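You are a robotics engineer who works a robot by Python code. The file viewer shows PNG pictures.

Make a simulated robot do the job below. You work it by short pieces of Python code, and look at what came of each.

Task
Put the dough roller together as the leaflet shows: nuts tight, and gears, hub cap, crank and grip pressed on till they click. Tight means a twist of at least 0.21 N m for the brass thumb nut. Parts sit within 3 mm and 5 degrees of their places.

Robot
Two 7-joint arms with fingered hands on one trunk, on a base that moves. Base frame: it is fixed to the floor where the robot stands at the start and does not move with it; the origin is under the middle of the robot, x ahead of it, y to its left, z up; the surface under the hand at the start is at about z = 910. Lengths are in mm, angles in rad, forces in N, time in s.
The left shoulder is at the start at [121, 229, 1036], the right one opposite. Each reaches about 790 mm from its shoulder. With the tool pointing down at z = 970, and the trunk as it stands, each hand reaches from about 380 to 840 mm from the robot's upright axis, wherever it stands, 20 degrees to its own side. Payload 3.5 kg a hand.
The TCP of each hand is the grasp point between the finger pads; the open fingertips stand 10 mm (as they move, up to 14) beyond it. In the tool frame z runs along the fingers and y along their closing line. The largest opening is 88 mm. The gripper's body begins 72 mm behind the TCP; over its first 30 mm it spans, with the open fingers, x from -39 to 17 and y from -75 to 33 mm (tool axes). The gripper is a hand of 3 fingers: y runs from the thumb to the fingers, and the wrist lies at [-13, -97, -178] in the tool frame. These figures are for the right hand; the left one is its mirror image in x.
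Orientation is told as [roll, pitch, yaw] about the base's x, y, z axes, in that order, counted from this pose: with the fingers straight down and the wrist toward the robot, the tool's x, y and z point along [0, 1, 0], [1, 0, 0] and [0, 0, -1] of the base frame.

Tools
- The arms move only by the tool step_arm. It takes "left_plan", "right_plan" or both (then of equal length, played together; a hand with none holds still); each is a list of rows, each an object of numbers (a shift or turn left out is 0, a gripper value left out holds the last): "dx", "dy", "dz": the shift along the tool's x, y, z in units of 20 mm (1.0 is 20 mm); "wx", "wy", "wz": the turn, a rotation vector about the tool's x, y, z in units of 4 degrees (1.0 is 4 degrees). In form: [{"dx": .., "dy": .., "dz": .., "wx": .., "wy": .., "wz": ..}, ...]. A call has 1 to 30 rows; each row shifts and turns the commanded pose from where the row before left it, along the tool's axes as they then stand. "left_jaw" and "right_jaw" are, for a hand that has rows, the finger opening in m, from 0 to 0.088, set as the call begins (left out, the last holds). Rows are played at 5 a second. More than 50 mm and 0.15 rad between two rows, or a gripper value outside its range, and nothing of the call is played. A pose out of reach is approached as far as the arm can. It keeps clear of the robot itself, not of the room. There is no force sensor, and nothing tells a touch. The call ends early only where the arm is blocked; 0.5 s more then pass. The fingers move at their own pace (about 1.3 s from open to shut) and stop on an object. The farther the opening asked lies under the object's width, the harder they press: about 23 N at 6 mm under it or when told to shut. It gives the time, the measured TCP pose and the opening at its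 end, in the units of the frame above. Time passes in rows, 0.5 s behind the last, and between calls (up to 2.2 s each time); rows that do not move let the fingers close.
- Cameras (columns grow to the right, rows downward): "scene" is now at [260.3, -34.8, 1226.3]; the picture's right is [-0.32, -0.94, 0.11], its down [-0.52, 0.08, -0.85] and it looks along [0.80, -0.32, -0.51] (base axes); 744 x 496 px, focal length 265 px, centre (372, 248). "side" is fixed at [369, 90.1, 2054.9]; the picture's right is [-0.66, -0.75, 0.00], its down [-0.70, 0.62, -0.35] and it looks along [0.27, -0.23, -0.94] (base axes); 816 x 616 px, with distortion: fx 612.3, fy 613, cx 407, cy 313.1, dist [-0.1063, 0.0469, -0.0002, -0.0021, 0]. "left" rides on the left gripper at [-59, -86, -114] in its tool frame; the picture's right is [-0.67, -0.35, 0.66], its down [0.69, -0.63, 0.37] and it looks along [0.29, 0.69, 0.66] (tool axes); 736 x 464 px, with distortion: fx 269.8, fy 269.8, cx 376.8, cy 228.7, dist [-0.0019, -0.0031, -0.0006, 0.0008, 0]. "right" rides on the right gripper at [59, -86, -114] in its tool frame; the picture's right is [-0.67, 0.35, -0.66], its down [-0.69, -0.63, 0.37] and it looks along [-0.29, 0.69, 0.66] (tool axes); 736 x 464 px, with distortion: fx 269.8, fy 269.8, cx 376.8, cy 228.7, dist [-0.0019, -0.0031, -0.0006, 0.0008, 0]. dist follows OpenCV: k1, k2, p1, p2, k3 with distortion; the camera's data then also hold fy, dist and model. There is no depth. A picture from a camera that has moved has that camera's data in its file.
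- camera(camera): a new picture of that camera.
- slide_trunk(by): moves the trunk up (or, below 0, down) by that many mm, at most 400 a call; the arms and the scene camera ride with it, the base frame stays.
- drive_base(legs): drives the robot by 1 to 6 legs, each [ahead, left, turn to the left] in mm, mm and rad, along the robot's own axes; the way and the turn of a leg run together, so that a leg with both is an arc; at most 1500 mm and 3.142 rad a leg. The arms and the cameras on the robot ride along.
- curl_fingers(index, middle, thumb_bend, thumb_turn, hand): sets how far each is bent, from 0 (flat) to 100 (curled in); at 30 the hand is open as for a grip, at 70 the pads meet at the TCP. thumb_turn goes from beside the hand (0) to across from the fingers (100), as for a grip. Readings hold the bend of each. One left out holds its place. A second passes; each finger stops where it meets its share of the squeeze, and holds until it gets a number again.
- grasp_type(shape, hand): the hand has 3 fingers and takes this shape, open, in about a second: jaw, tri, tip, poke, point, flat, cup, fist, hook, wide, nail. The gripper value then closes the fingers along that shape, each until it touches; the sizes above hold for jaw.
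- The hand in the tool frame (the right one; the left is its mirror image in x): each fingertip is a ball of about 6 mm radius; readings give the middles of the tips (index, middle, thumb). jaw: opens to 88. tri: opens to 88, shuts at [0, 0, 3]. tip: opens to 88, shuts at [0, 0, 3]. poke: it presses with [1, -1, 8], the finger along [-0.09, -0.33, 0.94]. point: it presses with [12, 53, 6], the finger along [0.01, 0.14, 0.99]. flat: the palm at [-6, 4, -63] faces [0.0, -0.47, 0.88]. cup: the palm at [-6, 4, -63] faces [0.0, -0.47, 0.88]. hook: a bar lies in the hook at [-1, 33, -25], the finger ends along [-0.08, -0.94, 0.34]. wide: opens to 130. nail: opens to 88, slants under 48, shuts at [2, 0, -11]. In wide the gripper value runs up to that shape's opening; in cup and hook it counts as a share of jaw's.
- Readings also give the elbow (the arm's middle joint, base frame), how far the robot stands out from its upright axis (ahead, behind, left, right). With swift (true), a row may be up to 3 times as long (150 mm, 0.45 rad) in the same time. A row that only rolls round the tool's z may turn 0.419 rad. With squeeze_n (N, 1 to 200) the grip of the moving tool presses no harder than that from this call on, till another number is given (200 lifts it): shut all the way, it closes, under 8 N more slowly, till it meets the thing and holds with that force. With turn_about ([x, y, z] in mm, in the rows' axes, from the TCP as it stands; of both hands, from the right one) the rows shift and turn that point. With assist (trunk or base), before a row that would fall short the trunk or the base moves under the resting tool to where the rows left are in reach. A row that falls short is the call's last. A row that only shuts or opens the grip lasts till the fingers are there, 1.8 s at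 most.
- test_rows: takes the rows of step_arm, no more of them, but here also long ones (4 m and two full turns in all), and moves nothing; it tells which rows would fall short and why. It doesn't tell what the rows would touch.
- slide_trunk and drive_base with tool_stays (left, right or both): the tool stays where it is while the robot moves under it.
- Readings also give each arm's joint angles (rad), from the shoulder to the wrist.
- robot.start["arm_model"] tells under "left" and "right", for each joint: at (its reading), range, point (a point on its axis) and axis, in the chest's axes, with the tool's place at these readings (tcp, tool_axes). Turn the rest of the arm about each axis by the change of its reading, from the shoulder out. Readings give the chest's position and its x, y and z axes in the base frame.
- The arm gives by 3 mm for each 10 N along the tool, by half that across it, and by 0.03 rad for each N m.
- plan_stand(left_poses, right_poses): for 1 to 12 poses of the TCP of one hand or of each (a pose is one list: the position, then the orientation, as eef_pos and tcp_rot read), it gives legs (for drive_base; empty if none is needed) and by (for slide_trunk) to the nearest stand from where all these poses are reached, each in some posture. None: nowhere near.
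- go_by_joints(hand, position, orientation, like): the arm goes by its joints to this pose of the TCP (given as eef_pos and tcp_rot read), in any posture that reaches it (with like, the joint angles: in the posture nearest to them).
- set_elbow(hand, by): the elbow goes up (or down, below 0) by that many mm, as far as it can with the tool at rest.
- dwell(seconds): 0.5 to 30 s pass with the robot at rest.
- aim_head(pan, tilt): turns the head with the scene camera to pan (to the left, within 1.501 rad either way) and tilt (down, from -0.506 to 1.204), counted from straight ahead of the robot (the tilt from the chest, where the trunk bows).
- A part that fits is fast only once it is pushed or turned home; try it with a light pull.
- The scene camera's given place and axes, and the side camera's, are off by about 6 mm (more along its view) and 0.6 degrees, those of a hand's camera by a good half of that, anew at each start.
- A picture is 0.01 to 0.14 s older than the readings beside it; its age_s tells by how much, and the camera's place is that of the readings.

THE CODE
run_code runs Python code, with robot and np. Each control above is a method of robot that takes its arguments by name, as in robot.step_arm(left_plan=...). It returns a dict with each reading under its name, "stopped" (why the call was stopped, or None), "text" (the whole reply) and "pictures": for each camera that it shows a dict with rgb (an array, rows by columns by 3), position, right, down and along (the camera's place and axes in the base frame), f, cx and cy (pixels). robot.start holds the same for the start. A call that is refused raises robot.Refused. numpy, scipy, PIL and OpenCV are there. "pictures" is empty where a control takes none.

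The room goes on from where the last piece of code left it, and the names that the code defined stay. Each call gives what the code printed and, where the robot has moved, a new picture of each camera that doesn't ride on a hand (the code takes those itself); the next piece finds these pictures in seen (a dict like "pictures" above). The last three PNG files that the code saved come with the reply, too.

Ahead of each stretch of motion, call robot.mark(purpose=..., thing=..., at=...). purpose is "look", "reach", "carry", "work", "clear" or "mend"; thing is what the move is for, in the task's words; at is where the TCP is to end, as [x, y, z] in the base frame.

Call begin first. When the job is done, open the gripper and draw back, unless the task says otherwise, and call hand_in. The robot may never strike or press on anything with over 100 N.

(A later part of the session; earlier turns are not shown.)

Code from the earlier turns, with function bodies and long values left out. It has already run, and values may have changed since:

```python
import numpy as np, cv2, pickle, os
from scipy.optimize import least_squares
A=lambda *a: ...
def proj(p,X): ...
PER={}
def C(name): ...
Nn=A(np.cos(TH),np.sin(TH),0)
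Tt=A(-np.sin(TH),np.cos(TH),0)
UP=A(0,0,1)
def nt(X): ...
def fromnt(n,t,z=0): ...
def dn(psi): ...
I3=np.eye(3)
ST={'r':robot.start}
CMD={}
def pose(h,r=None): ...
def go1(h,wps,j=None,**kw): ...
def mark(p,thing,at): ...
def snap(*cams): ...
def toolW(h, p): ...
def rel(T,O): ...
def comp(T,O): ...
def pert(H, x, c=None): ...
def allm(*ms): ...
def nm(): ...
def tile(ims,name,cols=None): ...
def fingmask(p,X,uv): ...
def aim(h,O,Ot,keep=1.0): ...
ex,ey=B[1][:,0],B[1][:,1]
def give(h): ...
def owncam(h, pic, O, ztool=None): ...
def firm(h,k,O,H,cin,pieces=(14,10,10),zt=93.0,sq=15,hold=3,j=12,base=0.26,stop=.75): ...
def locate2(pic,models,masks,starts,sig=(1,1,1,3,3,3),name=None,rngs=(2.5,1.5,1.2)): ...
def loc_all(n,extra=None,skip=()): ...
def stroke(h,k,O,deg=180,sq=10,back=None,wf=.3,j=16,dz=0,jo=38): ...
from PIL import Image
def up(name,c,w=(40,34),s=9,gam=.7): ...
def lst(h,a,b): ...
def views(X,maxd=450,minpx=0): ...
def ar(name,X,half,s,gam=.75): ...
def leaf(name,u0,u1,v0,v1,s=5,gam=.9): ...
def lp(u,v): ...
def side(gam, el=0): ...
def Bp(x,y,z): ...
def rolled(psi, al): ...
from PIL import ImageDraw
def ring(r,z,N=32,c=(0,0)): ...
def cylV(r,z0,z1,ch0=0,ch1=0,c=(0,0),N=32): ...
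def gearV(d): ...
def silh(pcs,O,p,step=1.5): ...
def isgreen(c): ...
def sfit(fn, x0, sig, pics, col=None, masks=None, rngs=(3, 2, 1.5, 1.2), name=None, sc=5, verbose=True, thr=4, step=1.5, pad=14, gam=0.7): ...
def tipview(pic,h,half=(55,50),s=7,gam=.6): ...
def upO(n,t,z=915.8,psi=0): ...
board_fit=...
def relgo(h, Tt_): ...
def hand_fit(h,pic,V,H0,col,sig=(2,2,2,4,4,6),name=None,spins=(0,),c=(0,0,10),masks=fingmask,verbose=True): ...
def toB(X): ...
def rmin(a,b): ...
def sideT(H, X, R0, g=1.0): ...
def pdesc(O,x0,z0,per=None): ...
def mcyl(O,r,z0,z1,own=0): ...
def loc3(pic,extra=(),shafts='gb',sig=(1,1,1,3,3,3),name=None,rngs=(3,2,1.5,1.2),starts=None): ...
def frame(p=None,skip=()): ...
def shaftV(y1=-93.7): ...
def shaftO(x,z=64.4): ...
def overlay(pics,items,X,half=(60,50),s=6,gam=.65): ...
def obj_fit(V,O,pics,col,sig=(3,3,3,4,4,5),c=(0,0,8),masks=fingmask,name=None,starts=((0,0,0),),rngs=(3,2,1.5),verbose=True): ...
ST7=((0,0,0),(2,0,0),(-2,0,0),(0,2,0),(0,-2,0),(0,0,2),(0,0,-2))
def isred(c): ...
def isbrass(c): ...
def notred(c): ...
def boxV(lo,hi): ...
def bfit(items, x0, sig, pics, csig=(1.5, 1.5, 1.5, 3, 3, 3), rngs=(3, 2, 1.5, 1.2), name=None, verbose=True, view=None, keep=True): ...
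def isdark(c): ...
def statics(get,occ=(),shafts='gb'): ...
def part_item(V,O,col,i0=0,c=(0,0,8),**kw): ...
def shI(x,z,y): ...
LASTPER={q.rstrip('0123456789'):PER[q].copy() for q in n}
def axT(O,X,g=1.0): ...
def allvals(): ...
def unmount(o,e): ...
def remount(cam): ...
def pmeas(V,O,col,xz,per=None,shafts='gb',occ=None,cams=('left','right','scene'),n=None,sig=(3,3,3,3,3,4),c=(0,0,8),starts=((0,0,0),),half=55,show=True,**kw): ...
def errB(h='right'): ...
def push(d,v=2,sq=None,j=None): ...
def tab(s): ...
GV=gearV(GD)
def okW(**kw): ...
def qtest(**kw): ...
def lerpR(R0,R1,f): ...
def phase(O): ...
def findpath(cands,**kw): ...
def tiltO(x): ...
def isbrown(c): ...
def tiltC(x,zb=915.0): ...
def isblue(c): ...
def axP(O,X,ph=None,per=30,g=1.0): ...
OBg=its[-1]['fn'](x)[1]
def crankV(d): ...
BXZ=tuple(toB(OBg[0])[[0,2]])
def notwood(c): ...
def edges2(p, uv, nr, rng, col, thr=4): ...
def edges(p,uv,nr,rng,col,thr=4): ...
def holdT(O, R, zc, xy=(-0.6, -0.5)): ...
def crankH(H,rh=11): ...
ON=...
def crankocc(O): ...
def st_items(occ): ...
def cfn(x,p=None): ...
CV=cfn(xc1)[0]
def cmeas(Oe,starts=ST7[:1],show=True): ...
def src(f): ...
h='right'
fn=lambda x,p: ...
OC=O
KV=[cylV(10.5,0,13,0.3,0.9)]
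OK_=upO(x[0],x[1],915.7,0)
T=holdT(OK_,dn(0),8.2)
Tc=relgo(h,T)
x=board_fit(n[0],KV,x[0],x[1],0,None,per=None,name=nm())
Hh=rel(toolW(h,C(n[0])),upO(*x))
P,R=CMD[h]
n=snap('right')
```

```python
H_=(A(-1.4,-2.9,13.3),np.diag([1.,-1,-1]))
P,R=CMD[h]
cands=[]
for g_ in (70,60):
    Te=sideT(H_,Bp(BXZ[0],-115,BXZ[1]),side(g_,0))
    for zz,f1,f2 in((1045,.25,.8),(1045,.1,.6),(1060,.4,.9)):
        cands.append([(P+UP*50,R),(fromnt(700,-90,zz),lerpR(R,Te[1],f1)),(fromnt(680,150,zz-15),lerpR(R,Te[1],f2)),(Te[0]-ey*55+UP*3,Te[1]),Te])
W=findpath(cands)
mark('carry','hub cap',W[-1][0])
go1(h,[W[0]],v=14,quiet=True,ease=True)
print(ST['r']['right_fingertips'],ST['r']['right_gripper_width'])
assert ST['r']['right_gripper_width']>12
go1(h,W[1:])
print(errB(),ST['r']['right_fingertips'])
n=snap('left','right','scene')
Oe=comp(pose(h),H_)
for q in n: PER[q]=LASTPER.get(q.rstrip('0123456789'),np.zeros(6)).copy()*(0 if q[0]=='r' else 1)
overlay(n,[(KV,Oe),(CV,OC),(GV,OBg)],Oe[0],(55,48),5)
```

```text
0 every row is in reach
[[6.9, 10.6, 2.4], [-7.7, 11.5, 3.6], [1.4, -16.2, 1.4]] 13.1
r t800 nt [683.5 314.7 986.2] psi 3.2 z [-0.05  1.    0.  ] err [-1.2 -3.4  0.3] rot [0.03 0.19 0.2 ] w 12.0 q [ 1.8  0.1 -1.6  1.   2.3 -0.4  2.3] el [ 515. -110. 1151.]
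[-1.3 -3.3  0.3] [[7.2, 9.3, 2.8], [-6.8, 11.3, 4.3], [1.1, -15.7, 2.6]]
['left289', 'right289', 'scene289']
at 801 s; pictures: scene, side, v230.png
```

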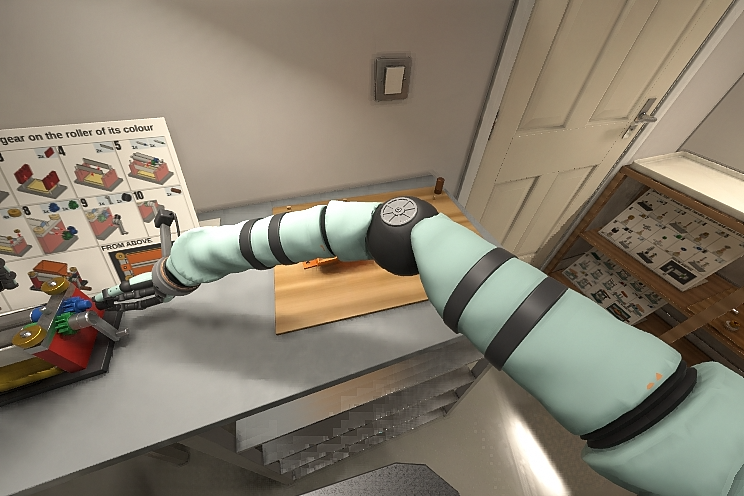

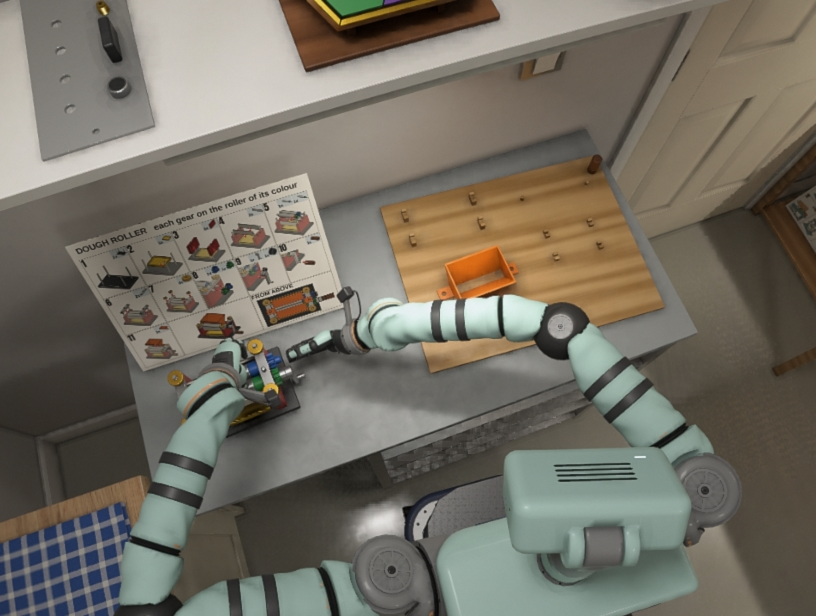

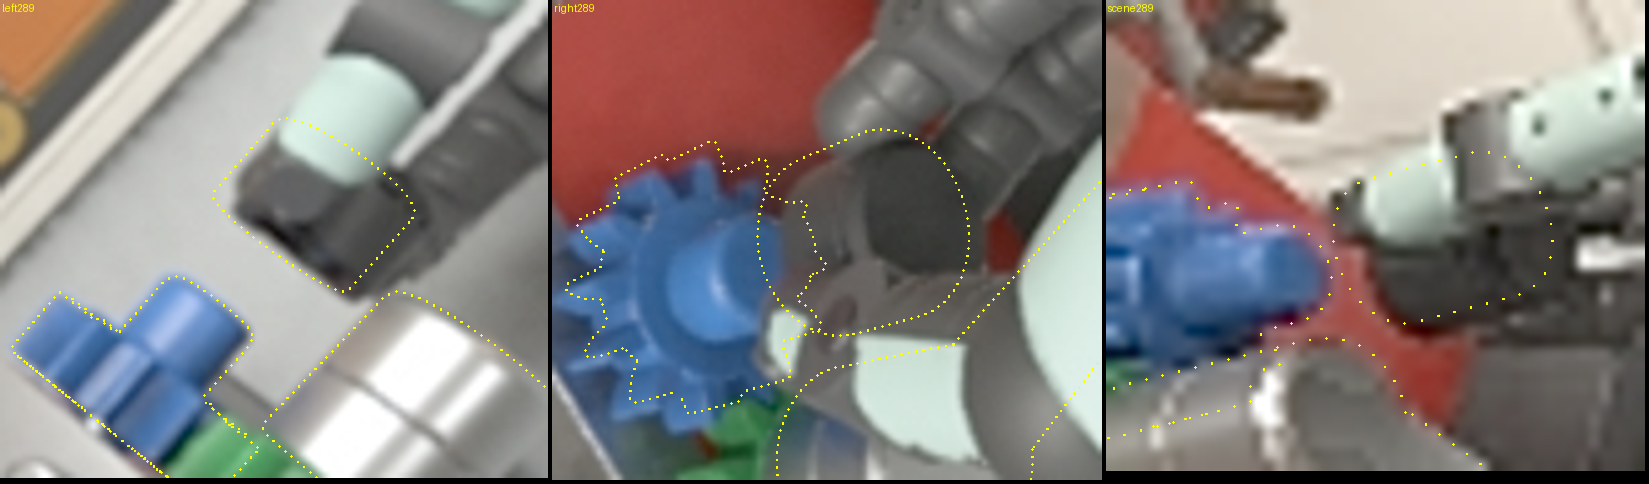

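```python
ims=[]
for q,hw,s in zip(n,((45,38),(42,36),(24,20)),(8,8,15)):
    uv=proj(C(q),np.array([Oe[0]-ey*6]))[0]
    ims.append(Image.fromarray(up(q,uv,hw,s,.55)))
q='right288'; uv=proj(C(n[1]),np.array([Oe[0]-ey*6]))[0]; ims.append(Image.fromarray(up(q,uv,(42,36),8,.55)))
tile(ims,nm(),2)
```

```text
at 801 s; pictures: v231.png
```

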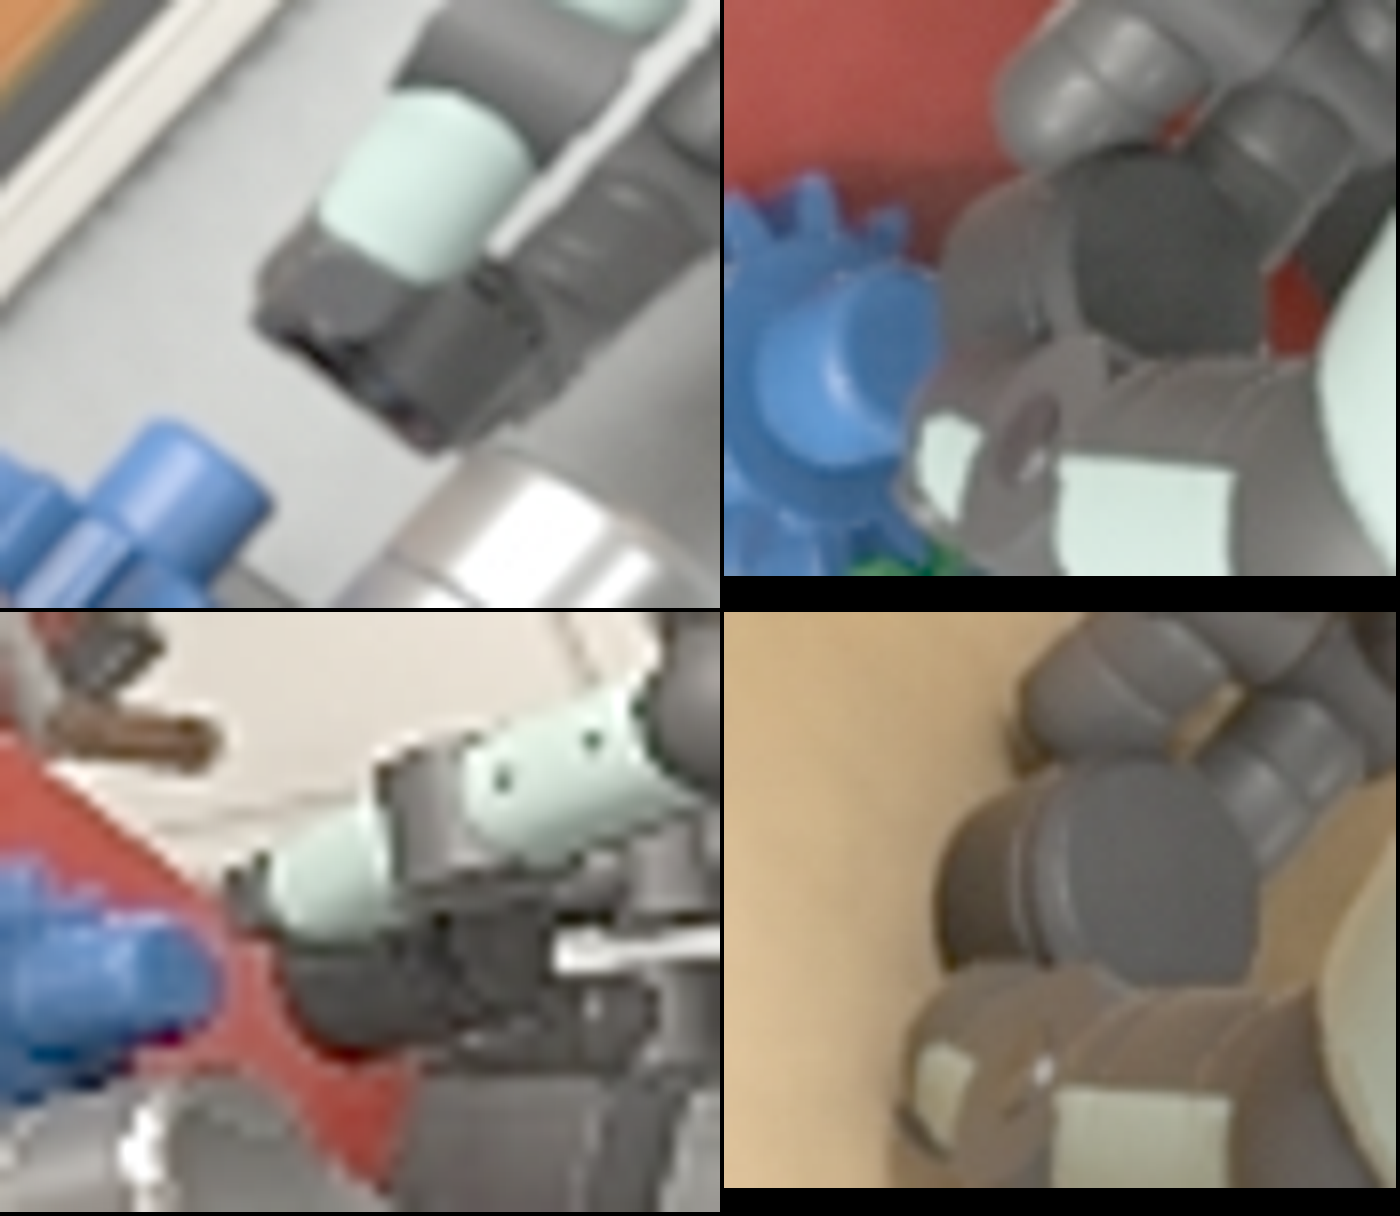

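```python
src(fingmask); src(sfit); print(ST7)
def kmeas(Oe,n=None,starts=ST7,show=True): return pmeas(KV,Oe,None,BXZ,None,shafts='',occ=[mcyl(Oe,10.5,0,13)],starts=starts,half=32,c=(0,0,7),thr=4,sig=(2.5,2.5,2.5,4,4,.01),mask=allm(*[m['occ'] for m in ON]),show=show,n=n)
Oe2=comp(pose(h),(A(-2.4,-2.2,12.6),H_[1]))
O,n=kmeas(Oe2,n)
```

```text
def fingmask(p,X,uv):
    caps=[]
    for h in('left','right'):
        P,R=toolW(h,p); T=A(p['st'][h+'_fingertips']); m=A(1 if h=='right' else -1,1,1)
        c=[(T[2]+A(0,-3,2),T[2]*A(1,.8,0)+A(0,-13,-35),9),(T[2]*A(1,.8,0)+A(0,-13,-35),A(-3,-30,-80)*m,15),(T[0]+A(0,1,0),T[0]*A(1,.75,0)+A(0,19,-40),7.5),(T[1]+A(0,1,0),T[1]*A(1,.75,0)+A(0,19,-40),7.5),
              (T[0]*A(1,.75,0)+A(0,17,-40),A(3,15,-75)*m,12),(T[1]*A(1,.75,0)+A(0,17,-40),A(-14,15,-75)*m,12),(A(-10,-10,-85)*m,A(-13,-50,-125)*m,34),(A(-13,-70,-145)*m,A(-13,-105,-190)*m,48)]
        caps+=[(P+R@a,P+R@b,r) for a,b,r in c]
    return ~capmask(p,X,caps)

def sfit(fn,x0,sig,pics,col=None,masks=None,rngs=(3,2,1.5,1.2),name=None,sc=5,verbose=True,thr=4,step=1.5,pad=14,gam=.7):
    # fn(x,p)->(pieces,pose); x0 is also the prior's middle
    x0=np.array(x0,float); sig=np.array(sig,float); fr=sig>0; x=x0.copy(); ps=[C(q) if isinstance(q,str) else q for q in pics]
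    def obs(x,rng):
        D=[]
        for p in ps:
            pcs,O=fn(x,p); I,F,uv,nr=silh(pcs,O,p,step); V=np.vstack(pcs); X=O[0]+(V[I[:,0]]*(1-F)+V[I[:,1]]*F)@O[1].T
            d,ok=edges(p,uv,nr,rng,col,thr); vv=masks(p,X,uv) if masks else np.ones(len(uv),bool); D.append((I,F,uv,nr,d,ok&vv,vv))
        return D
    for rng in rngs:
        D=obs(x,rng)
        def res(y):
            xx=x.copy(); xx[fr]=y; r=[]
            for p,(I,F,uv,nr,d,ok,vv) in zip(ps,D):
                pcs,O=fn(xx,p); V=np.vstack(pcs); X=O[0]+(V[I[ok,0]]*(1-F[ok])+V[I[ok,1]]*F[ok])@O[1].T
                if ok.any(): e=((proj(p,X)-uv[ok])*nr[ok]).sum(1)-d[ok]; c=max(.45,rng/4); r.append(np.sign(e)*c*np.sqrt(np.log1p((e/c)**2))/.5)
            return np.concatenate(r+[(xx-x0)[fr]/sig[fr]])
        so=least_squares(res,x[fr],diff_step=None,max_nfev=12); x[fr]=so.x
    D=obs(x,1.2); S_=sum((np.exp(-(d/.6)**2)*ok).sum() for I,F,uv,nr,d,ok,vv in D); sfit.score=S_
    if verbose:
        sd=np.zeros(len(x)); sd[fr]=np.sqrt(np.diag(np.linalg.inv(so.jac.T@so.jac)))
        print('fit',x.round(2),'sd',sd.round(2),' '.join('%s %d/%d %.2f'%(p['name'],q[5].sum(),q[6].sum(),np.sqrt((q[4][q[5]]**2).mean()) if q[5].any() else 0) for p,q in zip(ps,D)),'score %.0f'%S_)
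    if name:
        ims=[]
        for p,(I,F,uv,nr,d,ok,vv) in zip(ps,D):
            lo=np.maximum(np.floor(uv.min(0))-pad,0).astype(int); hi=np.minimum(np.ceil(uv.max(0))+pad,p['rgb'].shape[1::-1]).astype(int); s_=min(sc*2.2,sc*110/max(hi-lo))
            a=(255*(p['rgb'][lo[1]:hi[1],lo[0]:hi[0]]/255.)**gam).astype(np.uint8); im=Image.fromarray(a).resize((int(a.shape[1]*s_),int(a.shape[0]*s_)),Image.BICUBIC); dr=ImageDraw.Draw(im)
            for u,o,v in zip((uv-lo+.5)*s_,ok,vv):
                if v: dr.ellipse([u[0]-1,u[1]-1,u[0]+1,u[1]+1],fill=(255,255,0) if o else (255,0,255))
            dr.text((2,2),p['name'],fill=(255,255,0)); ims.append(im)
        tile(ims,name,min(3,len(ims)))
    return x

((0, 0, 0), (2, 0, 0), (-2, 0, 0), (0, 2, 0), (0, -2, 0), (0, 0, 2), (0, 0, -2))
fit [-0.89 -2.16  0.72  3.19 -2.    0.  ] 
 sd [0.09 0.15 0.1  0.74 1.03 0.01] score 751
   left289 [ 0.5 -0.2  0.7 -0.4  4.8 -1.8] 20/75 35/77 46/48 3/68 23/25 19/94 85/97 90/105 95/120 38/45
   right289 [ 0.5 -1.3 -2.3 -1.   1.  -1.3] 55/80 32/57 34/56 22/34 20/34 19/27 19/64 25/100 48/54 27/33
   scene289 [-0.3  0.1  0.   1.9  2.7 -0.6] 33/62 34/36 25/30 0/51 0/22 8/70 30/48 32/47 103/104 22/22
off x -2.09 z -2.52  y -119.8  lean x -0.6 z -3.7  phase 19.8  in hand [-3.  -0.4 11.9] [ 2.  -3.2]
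at 801 s; pictures: v232.png
```

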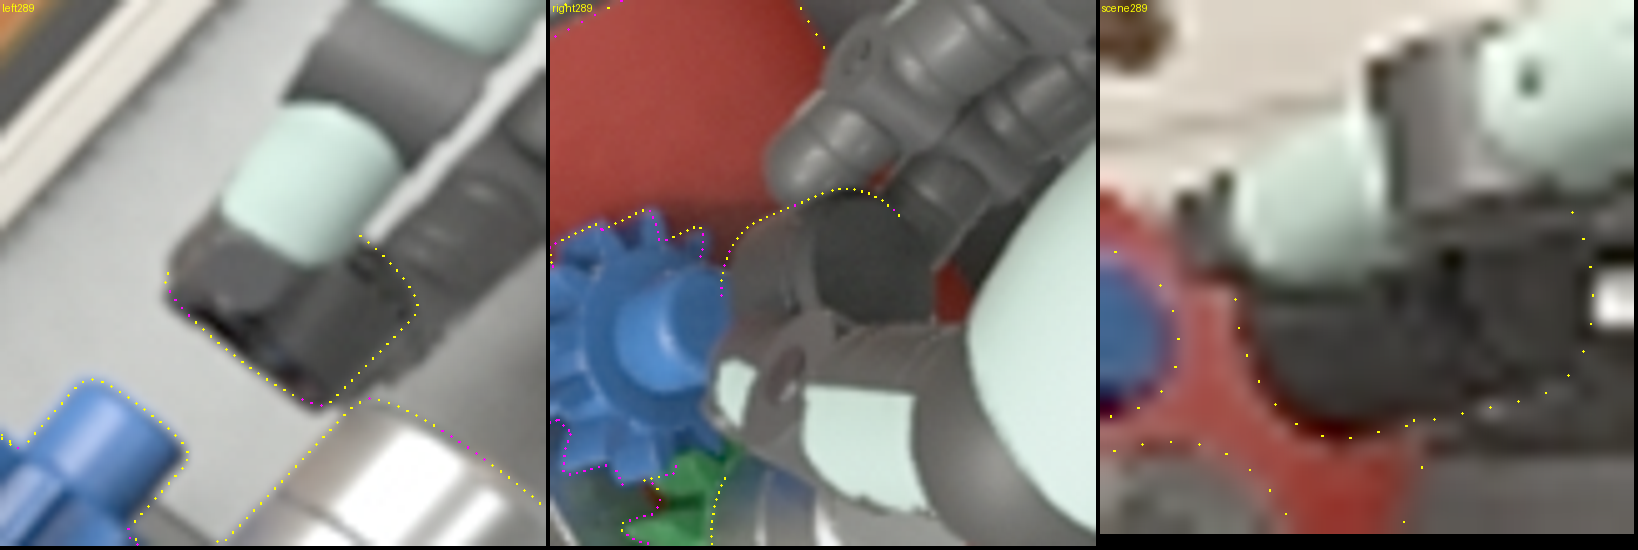

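```python
def stretch(q,X,hw,s,lo_,hi_,items=(),pts=()):
    p=C(q); c=proj(p,np.array([X]))[0]; lo=(c-hw).astype(int); a=p['rgb'][lo[1]:lo[1]+2*hw[1],lo[0]:lo[0]+2*hw[0]].astype(float)
    a=np.clip((a-lo_)/(hi_-lo_),0,1)**.8*255; im=Image.fromarray(a.astype(np.uint8)).resize((a.shape[1]*s,a.shape[0]*s),Image.BICUBIC); dr=ImageDraw.Draw(im)
    for V,Oo in items:
        uv=silh(V,Oo,p,1.5)[2] if isinstance(V,list) else proj(p,Oo[0]+V@Oo[1].T)
        for u in (uv-lo+.5)*s: dr.ellipse([u[0]-1,u[1]-1,u[0]+1,u[1]+1],fill=(255,255,0))
    dr.text((2,2),'%s lo %s s %d'%(q,lo,s),fill=(255,0,0)); return im
X=O[0]-ey*6
tile([stretch(n[0],X,A(26,24).astype(int),15,0,110),stretch(n[1],X,A(28,24).astype(int),15,10,110),stretch(n[0],X,A(26,24).astype(int),15,0,200,[(KV,O),(ring(10.5,0,40),O)]),stretch(n[1],X,A(28,24).astype(int),15,10,150,[(KV,O),(ring(9.6,13,40),O),(GV,OBg)])],nm(),2)
print(C(n[0])['position'].round(1),toB(C(n[0])['position']).round(1),toB(C(n[1])['position']).round(1))
```

```text
[ 661.7  117.1 1168.6] [-92.  -90.3 244.9] [  45.5 -246.5  159.3]
at 801 s; pictures: v233.png
```

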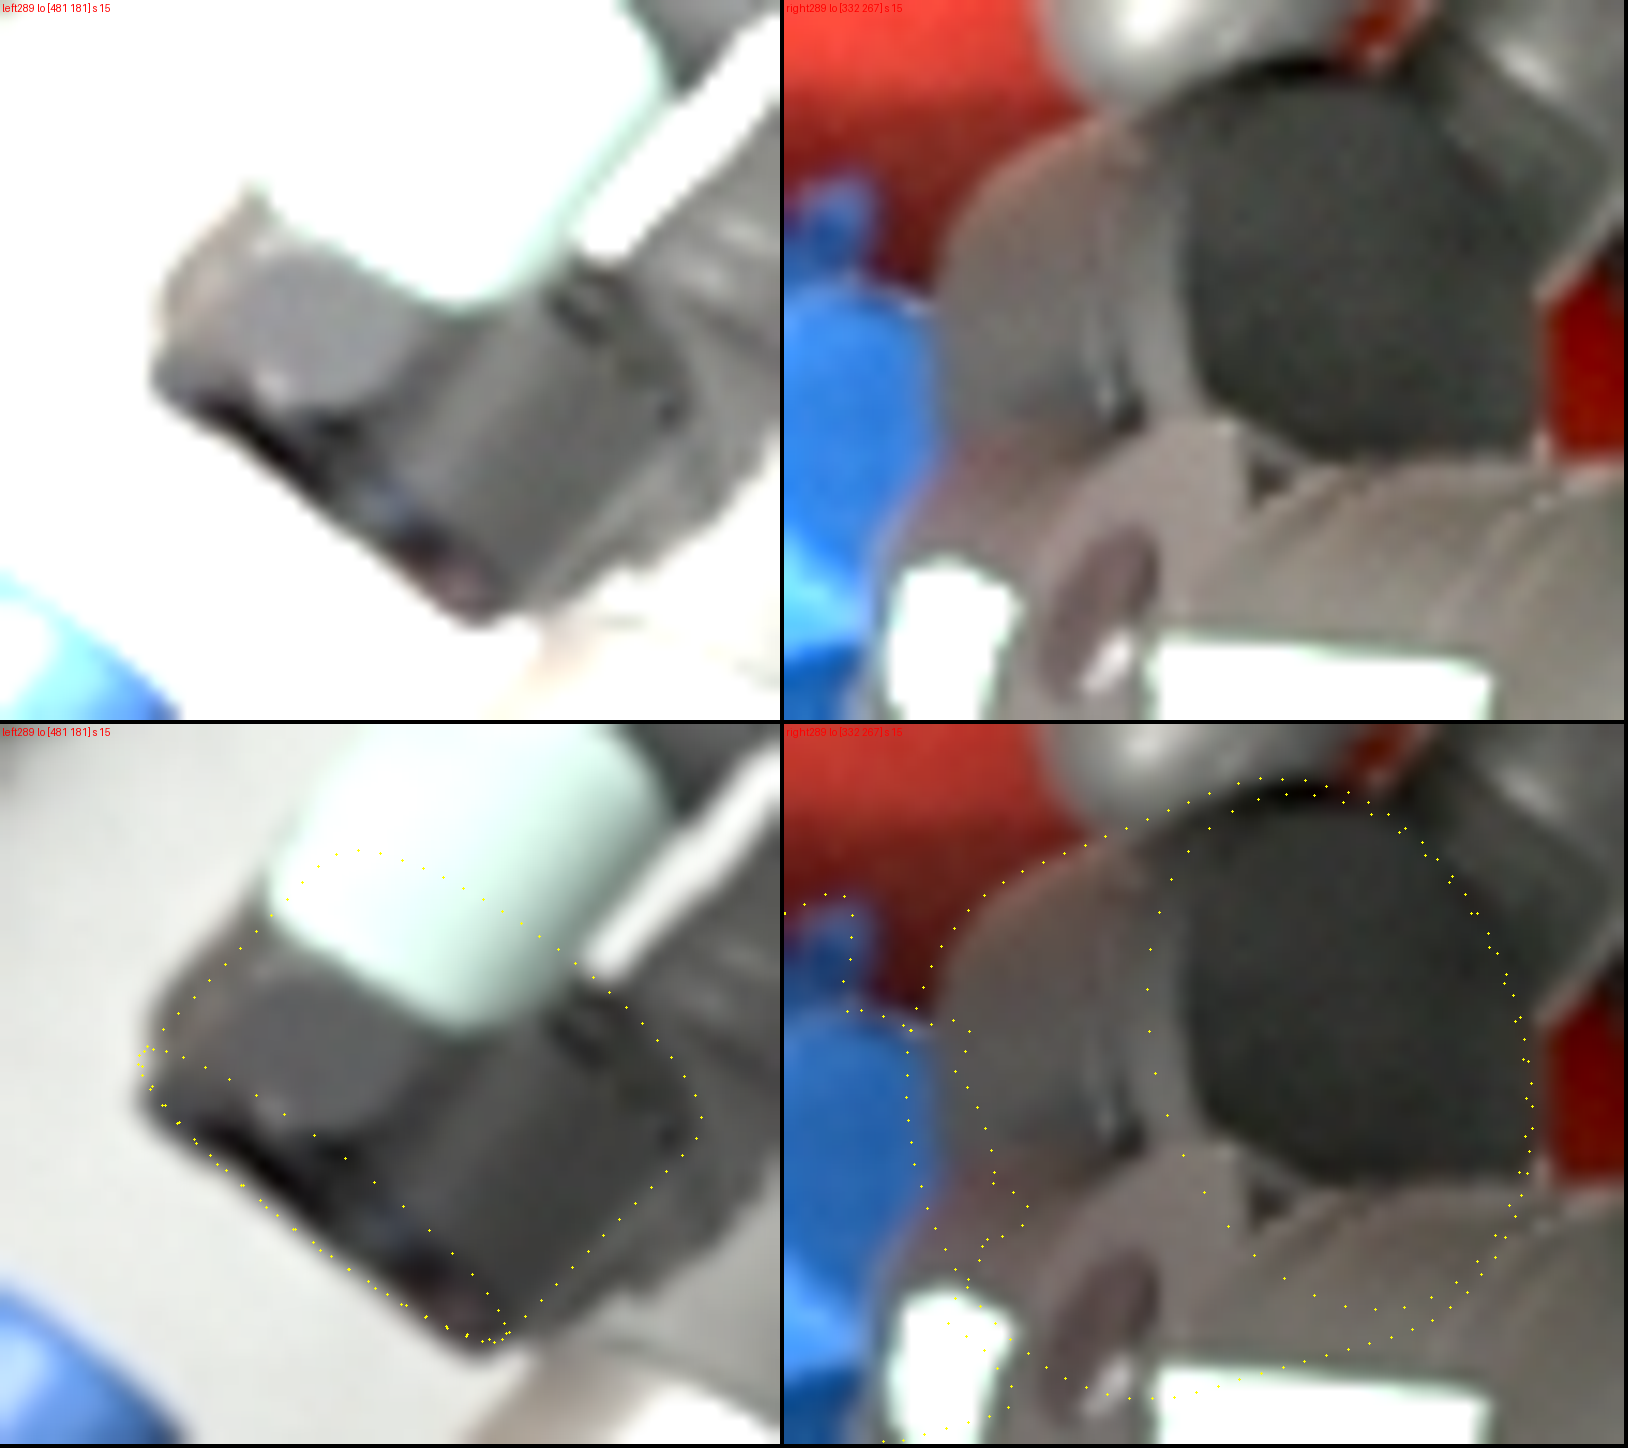

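```python
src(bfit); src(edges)
nomask=lambda p,X,uv:np.ones(len(uv),bool)
its=[dict(fn=lambda x:([cylV(x[3],0,x[4],0.2,x[5])],upO(x[0],x[1],x[2],0)),step=1.),dict(fn=lambda x:([cylV(x[6],x[4]-.02,x[4])],upO(x[0],x[1],x[2],0)),thr=2,step=1.)]
PER.pop('right286',None)
tile([stretch(q,fromnt(719.5,-202,922),A(28,26).astype(int),14,10,130) for q in ('right284','right286')],nm(),2)
```

```text
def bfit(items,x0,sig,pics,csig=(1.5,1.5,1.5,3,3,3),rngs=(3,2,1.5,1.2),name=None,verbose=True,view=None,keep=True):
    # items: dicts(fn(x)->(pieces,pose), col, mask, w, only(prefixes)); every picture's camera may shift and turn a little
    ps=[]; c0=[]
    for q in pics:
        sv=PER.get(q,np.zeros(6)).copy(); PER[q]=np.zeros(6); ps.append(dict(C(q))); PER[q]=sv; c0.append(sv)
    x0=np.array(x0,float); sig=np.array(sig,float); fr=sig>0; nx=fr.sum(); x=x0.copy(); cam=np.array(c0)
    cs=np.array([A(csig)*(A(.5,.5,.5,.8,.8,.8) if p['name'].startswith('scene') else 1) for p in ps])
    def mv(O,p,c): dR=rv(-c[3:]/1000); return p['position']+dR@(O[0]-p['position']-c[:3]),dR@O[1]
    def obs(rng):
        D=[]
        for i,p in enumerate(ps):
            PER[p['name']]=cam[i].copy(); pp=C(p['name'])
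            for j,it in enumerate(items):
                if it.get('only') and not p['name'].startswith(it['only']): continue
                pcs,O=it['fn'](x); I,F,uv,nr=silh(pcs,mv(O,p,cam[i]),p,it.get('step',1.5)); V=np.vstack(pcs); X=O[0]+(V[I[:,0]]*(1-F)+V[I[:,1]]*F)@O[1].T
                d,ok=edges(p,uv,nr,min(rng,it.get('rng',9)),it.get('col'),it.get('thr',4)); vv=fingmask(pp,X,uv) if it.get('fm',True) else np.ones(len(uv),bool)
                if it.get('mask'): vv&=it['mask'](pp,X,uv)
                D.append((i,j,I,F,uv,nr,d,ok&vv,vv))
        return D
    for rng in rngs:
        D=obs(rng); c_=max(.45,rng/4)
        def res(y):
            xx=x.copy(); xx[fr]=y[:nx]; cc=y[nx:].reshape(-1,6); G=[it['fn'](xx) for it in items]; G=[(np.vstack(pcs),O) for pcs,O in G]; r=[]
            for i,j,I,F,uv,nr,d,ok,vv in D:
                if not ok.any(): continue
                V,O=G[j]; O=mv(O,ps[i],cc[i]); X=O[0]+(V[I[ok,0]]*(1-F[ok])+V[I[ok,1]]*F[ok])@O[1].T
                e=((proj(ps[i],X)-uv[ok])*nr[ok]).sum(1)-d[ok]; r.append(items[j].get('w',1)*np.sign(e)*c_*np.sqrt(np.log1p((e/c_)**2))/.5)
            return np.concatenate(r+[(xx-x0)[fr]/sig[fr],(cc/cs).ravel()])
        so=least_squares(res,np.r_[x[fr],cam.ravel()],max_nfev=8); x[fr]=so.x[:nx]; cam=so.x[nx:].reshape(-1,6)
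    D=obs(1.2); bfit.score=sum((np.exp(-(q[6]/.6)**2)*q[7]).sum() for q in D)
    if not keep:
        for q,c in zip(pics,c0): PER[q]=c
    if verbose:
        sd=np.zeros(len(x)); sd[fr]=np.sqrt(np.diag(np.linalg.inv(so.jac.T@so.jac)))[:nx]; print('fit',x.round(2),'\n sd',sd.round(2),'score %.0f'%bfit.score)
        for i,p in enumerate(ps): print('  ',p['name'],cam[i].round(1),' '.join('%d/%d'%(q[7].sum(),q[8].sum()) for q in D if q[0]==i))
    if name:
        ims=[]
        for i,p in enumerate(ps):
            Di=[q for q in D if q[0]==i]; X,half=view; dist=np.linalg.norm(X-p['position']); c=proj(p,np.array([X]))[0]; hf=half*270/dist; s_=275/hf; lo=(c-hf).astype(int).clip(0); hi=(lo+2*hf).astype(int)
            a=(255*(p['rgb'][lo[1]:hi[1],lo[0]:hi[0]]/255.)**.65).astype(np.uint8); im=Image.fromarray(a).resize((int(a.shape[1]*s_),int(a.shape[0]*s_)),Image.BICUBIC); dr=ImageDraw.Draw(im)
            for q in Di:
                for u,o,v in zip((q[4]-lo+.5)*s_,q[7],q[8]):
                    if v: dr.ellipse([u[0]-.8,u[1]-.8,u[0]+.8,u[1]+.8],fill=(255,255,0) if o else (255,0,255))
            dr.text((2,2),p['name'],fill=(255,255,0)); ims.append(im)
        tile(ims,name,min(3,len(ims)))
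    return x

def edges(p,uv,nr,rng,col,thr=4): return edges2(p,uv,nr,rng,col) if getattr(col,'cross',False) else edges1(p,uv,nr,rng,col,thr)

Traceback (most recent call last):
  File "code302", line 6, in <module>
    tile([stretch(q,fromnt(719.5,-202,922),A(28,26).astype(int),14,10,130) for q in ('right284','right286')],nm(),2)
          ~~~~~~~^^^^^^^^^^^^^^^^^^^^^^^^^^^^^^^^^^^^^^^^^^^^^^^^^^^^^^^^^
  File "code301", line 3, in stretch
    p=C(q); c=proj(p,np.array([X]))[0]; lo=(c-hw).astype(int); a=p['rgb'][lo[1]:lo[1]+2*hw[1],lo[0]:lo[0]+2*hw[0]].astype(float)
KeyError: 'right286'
at 801 s; pictures: none, as the robot has not moved
```

```python
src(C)
PER['right286']=np.zeros(6)
its=[dict(fn=lambda x:([cylV(x[3],0,x[4],0.2,x[5])],upO(x[0],x[1],x[2],0)),step=1.),dict(fn=lambda x:([cylV(x[6],x[4]-.02,x[4])],upO(x[0],x[1],x[2],0)),thr=1.5,step=1.)]
for q in ('right284','right286'):
    xx=bfit(its,[719.6,-201.5,915.8,10.5,13,1.8,8.6],[4,4,.8,.5,1,.8,.8],[q],csig=(.01,)*6,rngs=(3,2,1.5,1.2),name=nm(),view=(fromnt(719.5,-202,922),18))
```

```text
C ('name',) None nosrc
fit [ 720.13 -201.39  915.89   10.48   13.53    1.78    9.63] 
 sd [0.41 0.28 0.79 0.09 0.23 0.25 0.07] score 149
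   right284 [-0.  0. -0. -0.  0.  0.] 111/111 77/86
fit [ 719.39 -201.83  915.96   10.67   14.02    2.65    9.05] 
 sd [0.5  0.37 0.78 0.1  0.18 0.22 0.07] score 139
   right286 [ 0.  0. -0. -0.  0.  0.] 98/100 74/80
at 801 s; pictures: v234.png, v235.png
```

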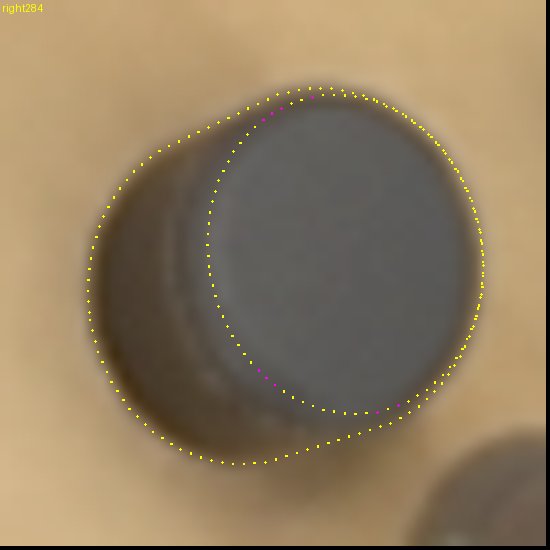

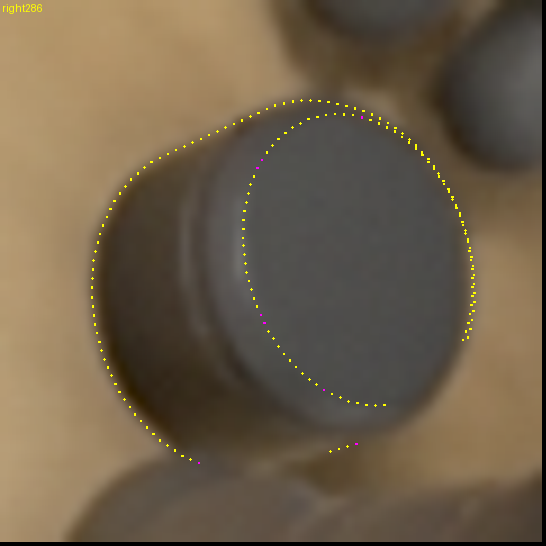

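```python
KV=[cylV(10.3,0,13.4,0.2,1.6)]; KT=[cylV(8.7,13.38,13.4)]
def ptfit(O,obs,sig=(3,3,3,4,4),c=(0,0,7),extra=None):
    f=lambda x:comp(O,pert((np.zeros(3),I3),np.r_[x,0],A(*c)))
    def res(x,w=True):
        r=[]
        for q,V,pts in obs:
            p=C(q); I,F,uv,nr=silh(V,f(x),p,.4)
            for u in pts:
                k=np.argmin(((uv-u)**2).sum(1)); r.append((u-uv[k])@nr[k]/.4)
        return np.r_[r,x/A(*sig[:3]).tolist().__add__(list(sig[3:])) if False else x/np.array(sig),extra(f(x)) if extra else []]
    so=least_squares(res,np.zeros(5)+1e-3,diff_step=None,x_scale=1.,loss='soft_l1',jac='3-point')
    print('res',(so.fun*.4).round(1)[:-5],'sd',np.sqrt(np.diag(np.linalg.inv(so.jac.T@so.jac))).round(2)); return f(so.x)
cr=lambda pts,lo,s,off=(0,0):(np.array(pts,float)-off)/s-.5+lo
obs=[(n[1],KT,cr([(1187,170),(1183,260),(1190,340),(1205,395)],(332,267),15,(784,0))),
     (n[1],KV,cr([(1540,330),(1540,400),(1495,195),(1440,120),(1330,60),(1230,72),(1110,122),(1030,156),(975,198),(945,260),(935,320),(940,400)],(332,267),15,(784,0))),
     (n[0],KV,cr([(330,1245),(420,1320),(480,1358),(520,1330)],(481,181),15,(0,724))),
     (n[0],KV,cr([(560,555),(620,490),(680,425),(665,345),(625,285)],(481,181),15)),
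     (n[0],KV,cr([(150,1020),(195,965),(235,915)],(481,181),15,(0,724)))]
O2=ptfit(O,obs)
Hh=rel(pose(h),O2); print(pdesc(O2,*BXZ),Hh[0].round(1),np.degrees(-Hh[1][:2,2]).round(1),(Hh[0]+Hh[1][:,2]*8).round(1))
tile([stretch(n[0],X,A(26,24).astype(int),15,0,200,[(KV,O2),(ring(10.3,0,40),O2)]),stretch(n[1],X,A(28,24).astype(int),15,10,150,[(KV,O2),(KT,O2),(GV,OBg)])],nm(),2)
```

```text
res [ 1.  -0.  -0.1  0.1  0.2  0.1  0.1  0.1  0.1 -0.4 -0.5 -0.5 -0.3 -0.5 -0.8 -1.  -0.3  0.6  1.3  0.1 -0.3 -0.4 -0.6 -0.9 -0.2  2.   2.3  2.6] sd [0.13 0.2  0.17 1.06 1.  ]
off x -2.12 z -3.28  y -119.8  lean x -0.8 z -2.5  phase 19.8 [-3.3  0.3 11.8] [ 1.7 -2. ] [-3.6  0.5  3.8]
at 801 s; pictures: v236.png
```

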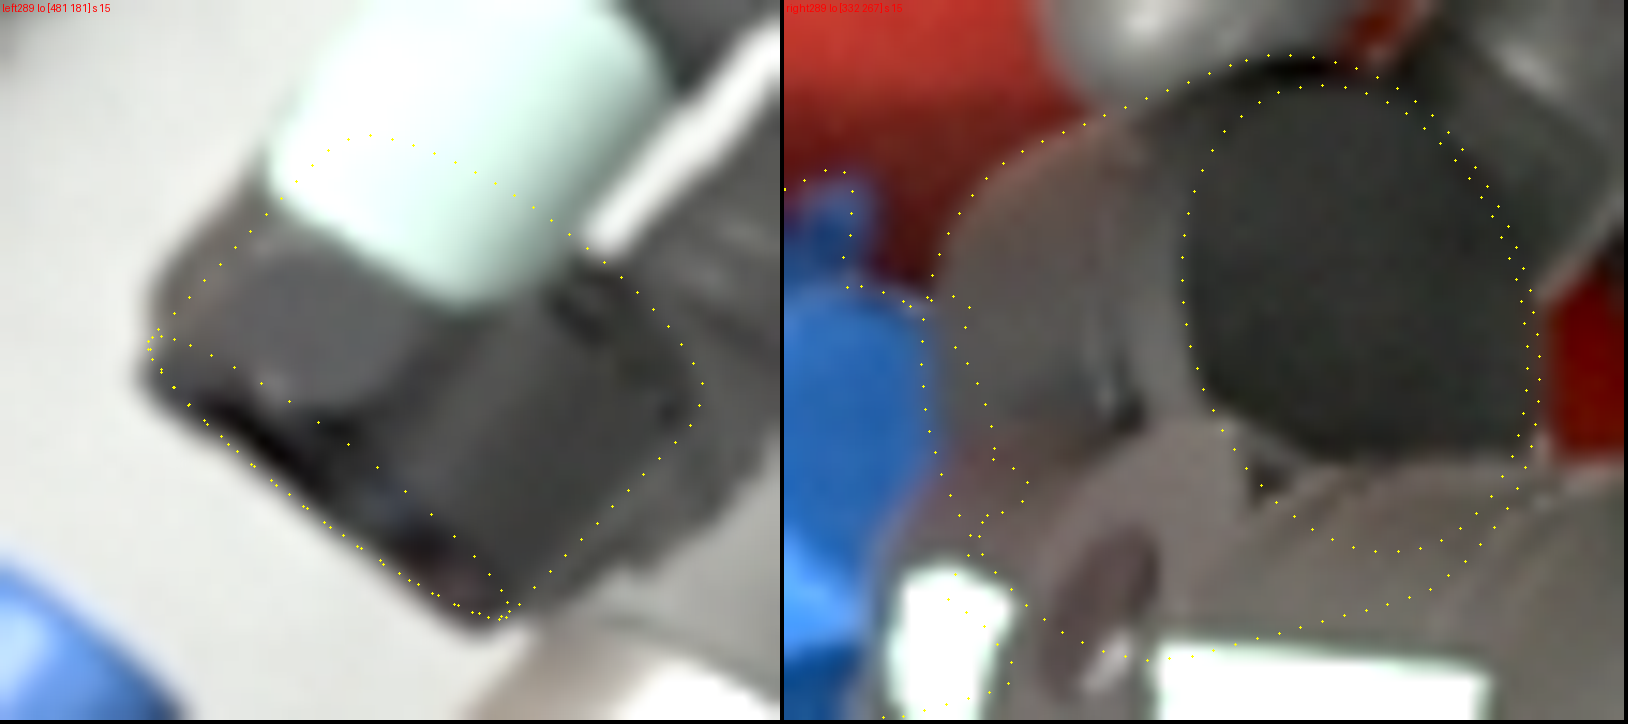

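```python
O=O2; H_=rel(pose(h),O); n_prev=n; O_prev=O; Tprev=toolW(h,C(n[1]))
T1=aim(h,O,axP(O,Bp(BXZ[0],-110,BXZ[1]),None,360,.7),.9)
go1(h,[T1],v=5,quiet=True,hold=1); print(errB(),ST['r']['right_fingertips'],ST['r']['right_gripper_width'])
Oe=comp(pose(h),H_)
O,n=kmeas(Oe)
X=O[0]-ey*6
tile([stretch(n[0],X+ey*6,A(34,28).astype(int),12,0,220,[(KV,O),(GV,OBg)]),stretch(n[1],X+ey*4,A(34,28).astype(int),12,10,170,[(KV,O),(KT,O),(GV,OBg)])],nm(),2)
```

```text
[-1.3 -4.1 -0.4] [[7.2, 9.3, 2.8], [-8.3, 11.2, 2.8], [1.1, -15.7, 2.6]] 12.5
['left290', 'right290', 'scene290']
fit [ 0.61  0.61 -0.61 -7.18  0.19  0.  ] 
 sd [0.09 0.14 0.08 0.66 0.75 0.01] score 728
   left290 [ 0.2 -0.1  0.6 -1.4  3.  -1.5] 20/74 34/77 44/48 3/69 22/24 17/94 77/98 94/105 94/121 38/42
   right290 [-1.  -1.7 -2.   0.8  1.5 -2.3] 43/77 33/59 40/58 23/35 21/36 22/30 24/65 21/85 43/49 31/37
   scene290 [-0.4  0.   0.1  1.9  2.7 -0.7] 30/59 35/36 26/30 0/51 0/22 8/70 30/48 18/30 101/104 20/20
off x 0.61 z -0.76  y -110.6  lean x -2.7 z 5.9  phase 19.8  in hand [-2.7  0.5 12.3] [1.5 5.2]
at 803 s; pictures: scene, side, v237.png, v238.png
```

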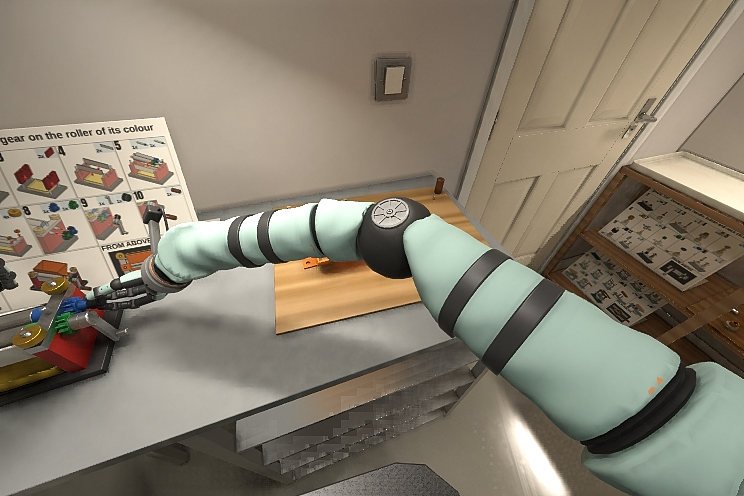

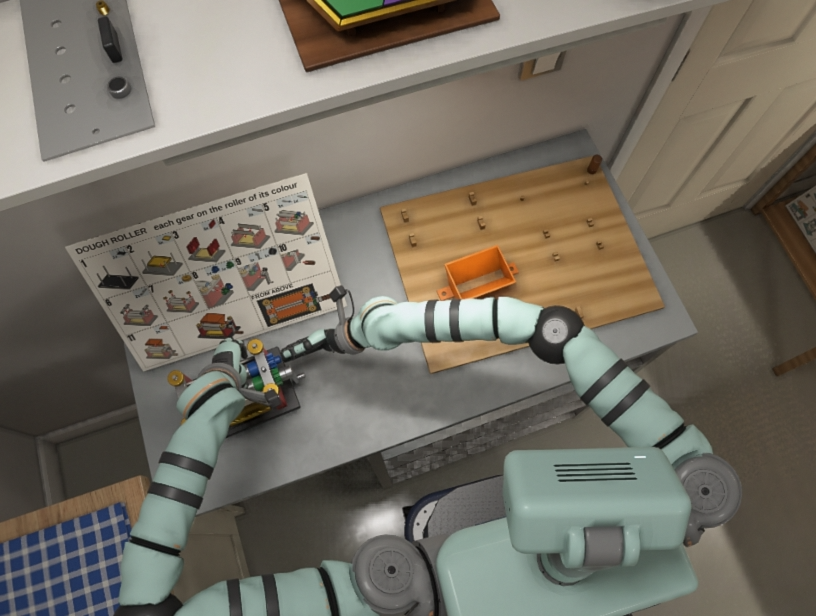

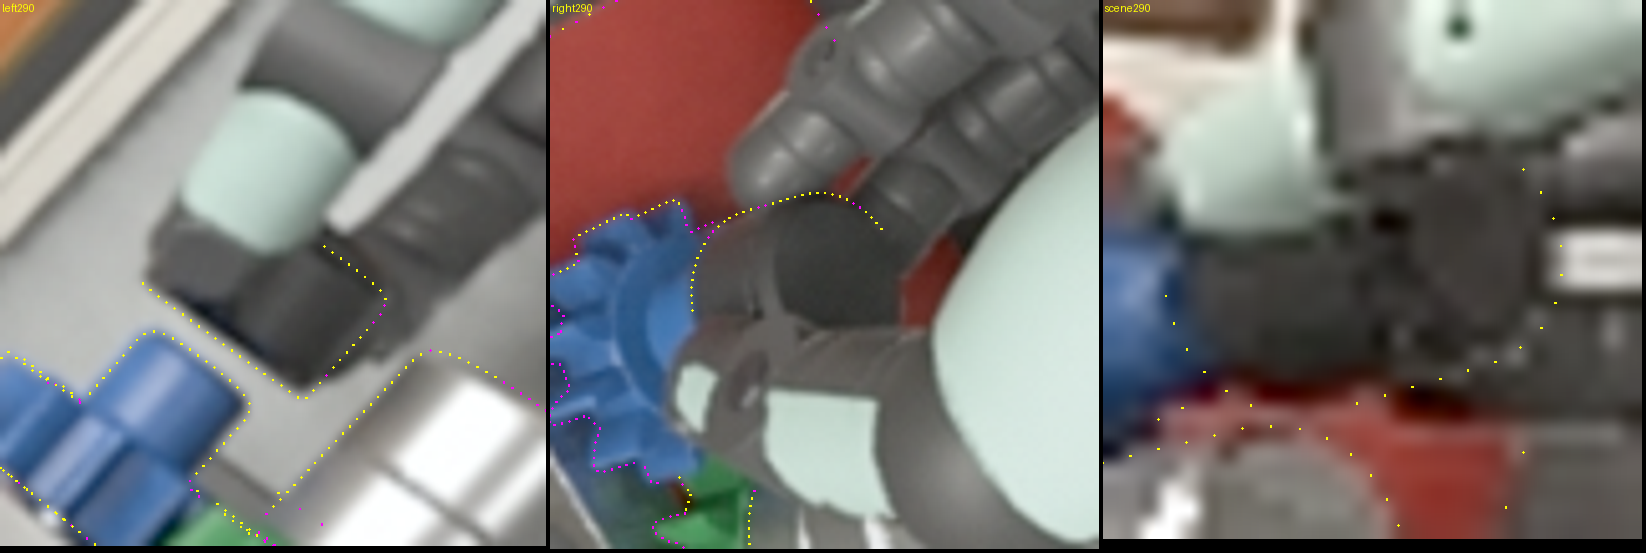

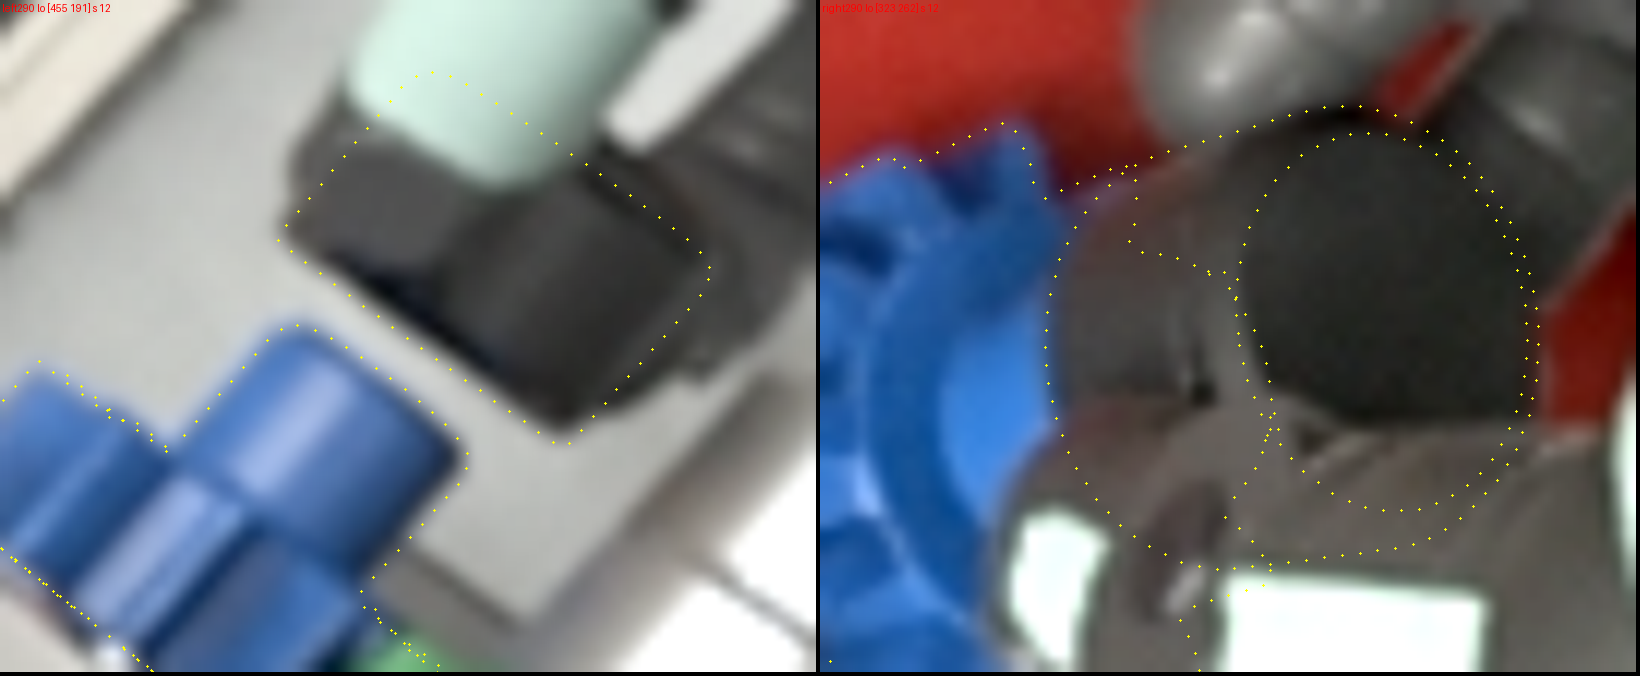

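```python
camT=lambda q:(C(q)['position'],np.c_[C(q)['right'],C(q)['down'],C(q)['along']])
Kc=rel(camT(n_prev[1]),O_prev)
O3=comp(camT(n[1]),Kc); print(pdesc(O3,*BXZ))
obs=[(n[1],KT,cr([(1245,240),(1243,290),(1255,350),(1268,385)],(323,262),12,(820,0))),
     (n[1],KV,cr([(1540,330),(1540,390),(1490,185),(1350,108),(1270,122),(1170,162),(1100,198),(1065,255),(1052,320),(1055,380)],(323,262),12,(820,0))),
     (n[0],KV,cr([(380,305),(440,350),(520,408),(565,432),(610,398),(660,340),(705,275),(670,215)],(455,191),12))]
O4=ptfit(O3,obs,sig=(1.5,1.5,1.5,1.5,1.5)); print(pdesc(O4,*BXZ))
```

```text
off x 0.58 z 1.23  y -111.4  lean x -0.7 z -0.8  phase 19.9
res [ 0.5  0.2 -0.1 -0.3 -0.2  0.   0.  -0.2 -0.  -0.3  0.2  0.1 -0.2 -0.4 -0.2 -0.2 -0.  -0.2  0.3  0.2 -0.5 -0.9] sd [0.   0.2  0.13 1.01 0.9 ]
off x 0.35 z 0.06  y -111.2  lean x -1.0 z 2.9  phase 19.9
at 803 s; pictures: none, as the robot has not moved
```

```python
O=O4; Kc=rel(camT(n[1]),O); H_=rel(pose(h),O); P,R=CMD[h]
mark('work','hub cap',pose(h)[0]+ey*13.5)
go1(h,[(P-ex*.4+ey*7.5,R)],v=3,quiet=True); print(errB(),ST['r']['right_fingertips'],ST['r']['right_gripper_width'])
O,n=kmeas(comp(pose(h),H_),show=False)
O3=comp(camT(n[1]),Kc); print(pdesc(O3,*BXZ))
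X=O3[0]-ey*6
tile([stretch(n[0],X+ey*6,A(34,28).astype(int),12,0,220,[(KV,O3),(GV,OBg)]),stretch(n[1],X+ey*4,A(34,28).astype(int),12,10,170,[(KV,O3),(KT,O3),(GV,OBg)])],nm(),2)
```

```text
[ 0.3 -5.4  0.4] [[7.2, 9.3, 2.8], [-8.3, 11.2, 2.8], [1.1, -15.7, 2.6]] 12.6
['left291', 'right291', 'scene291']
off x 0.49 z 0.53  y -104.0  lean x 1.2 z -1.2  phase 20.0  in hand [-3.8 -0.4 12.7] [ 0.1 -2.9]
off x 0.62 z -0.56  y -103.4  lean x -1.0 z 2.9  phase 19.8
at 804 s; pictures: scene, side, v239.png
```

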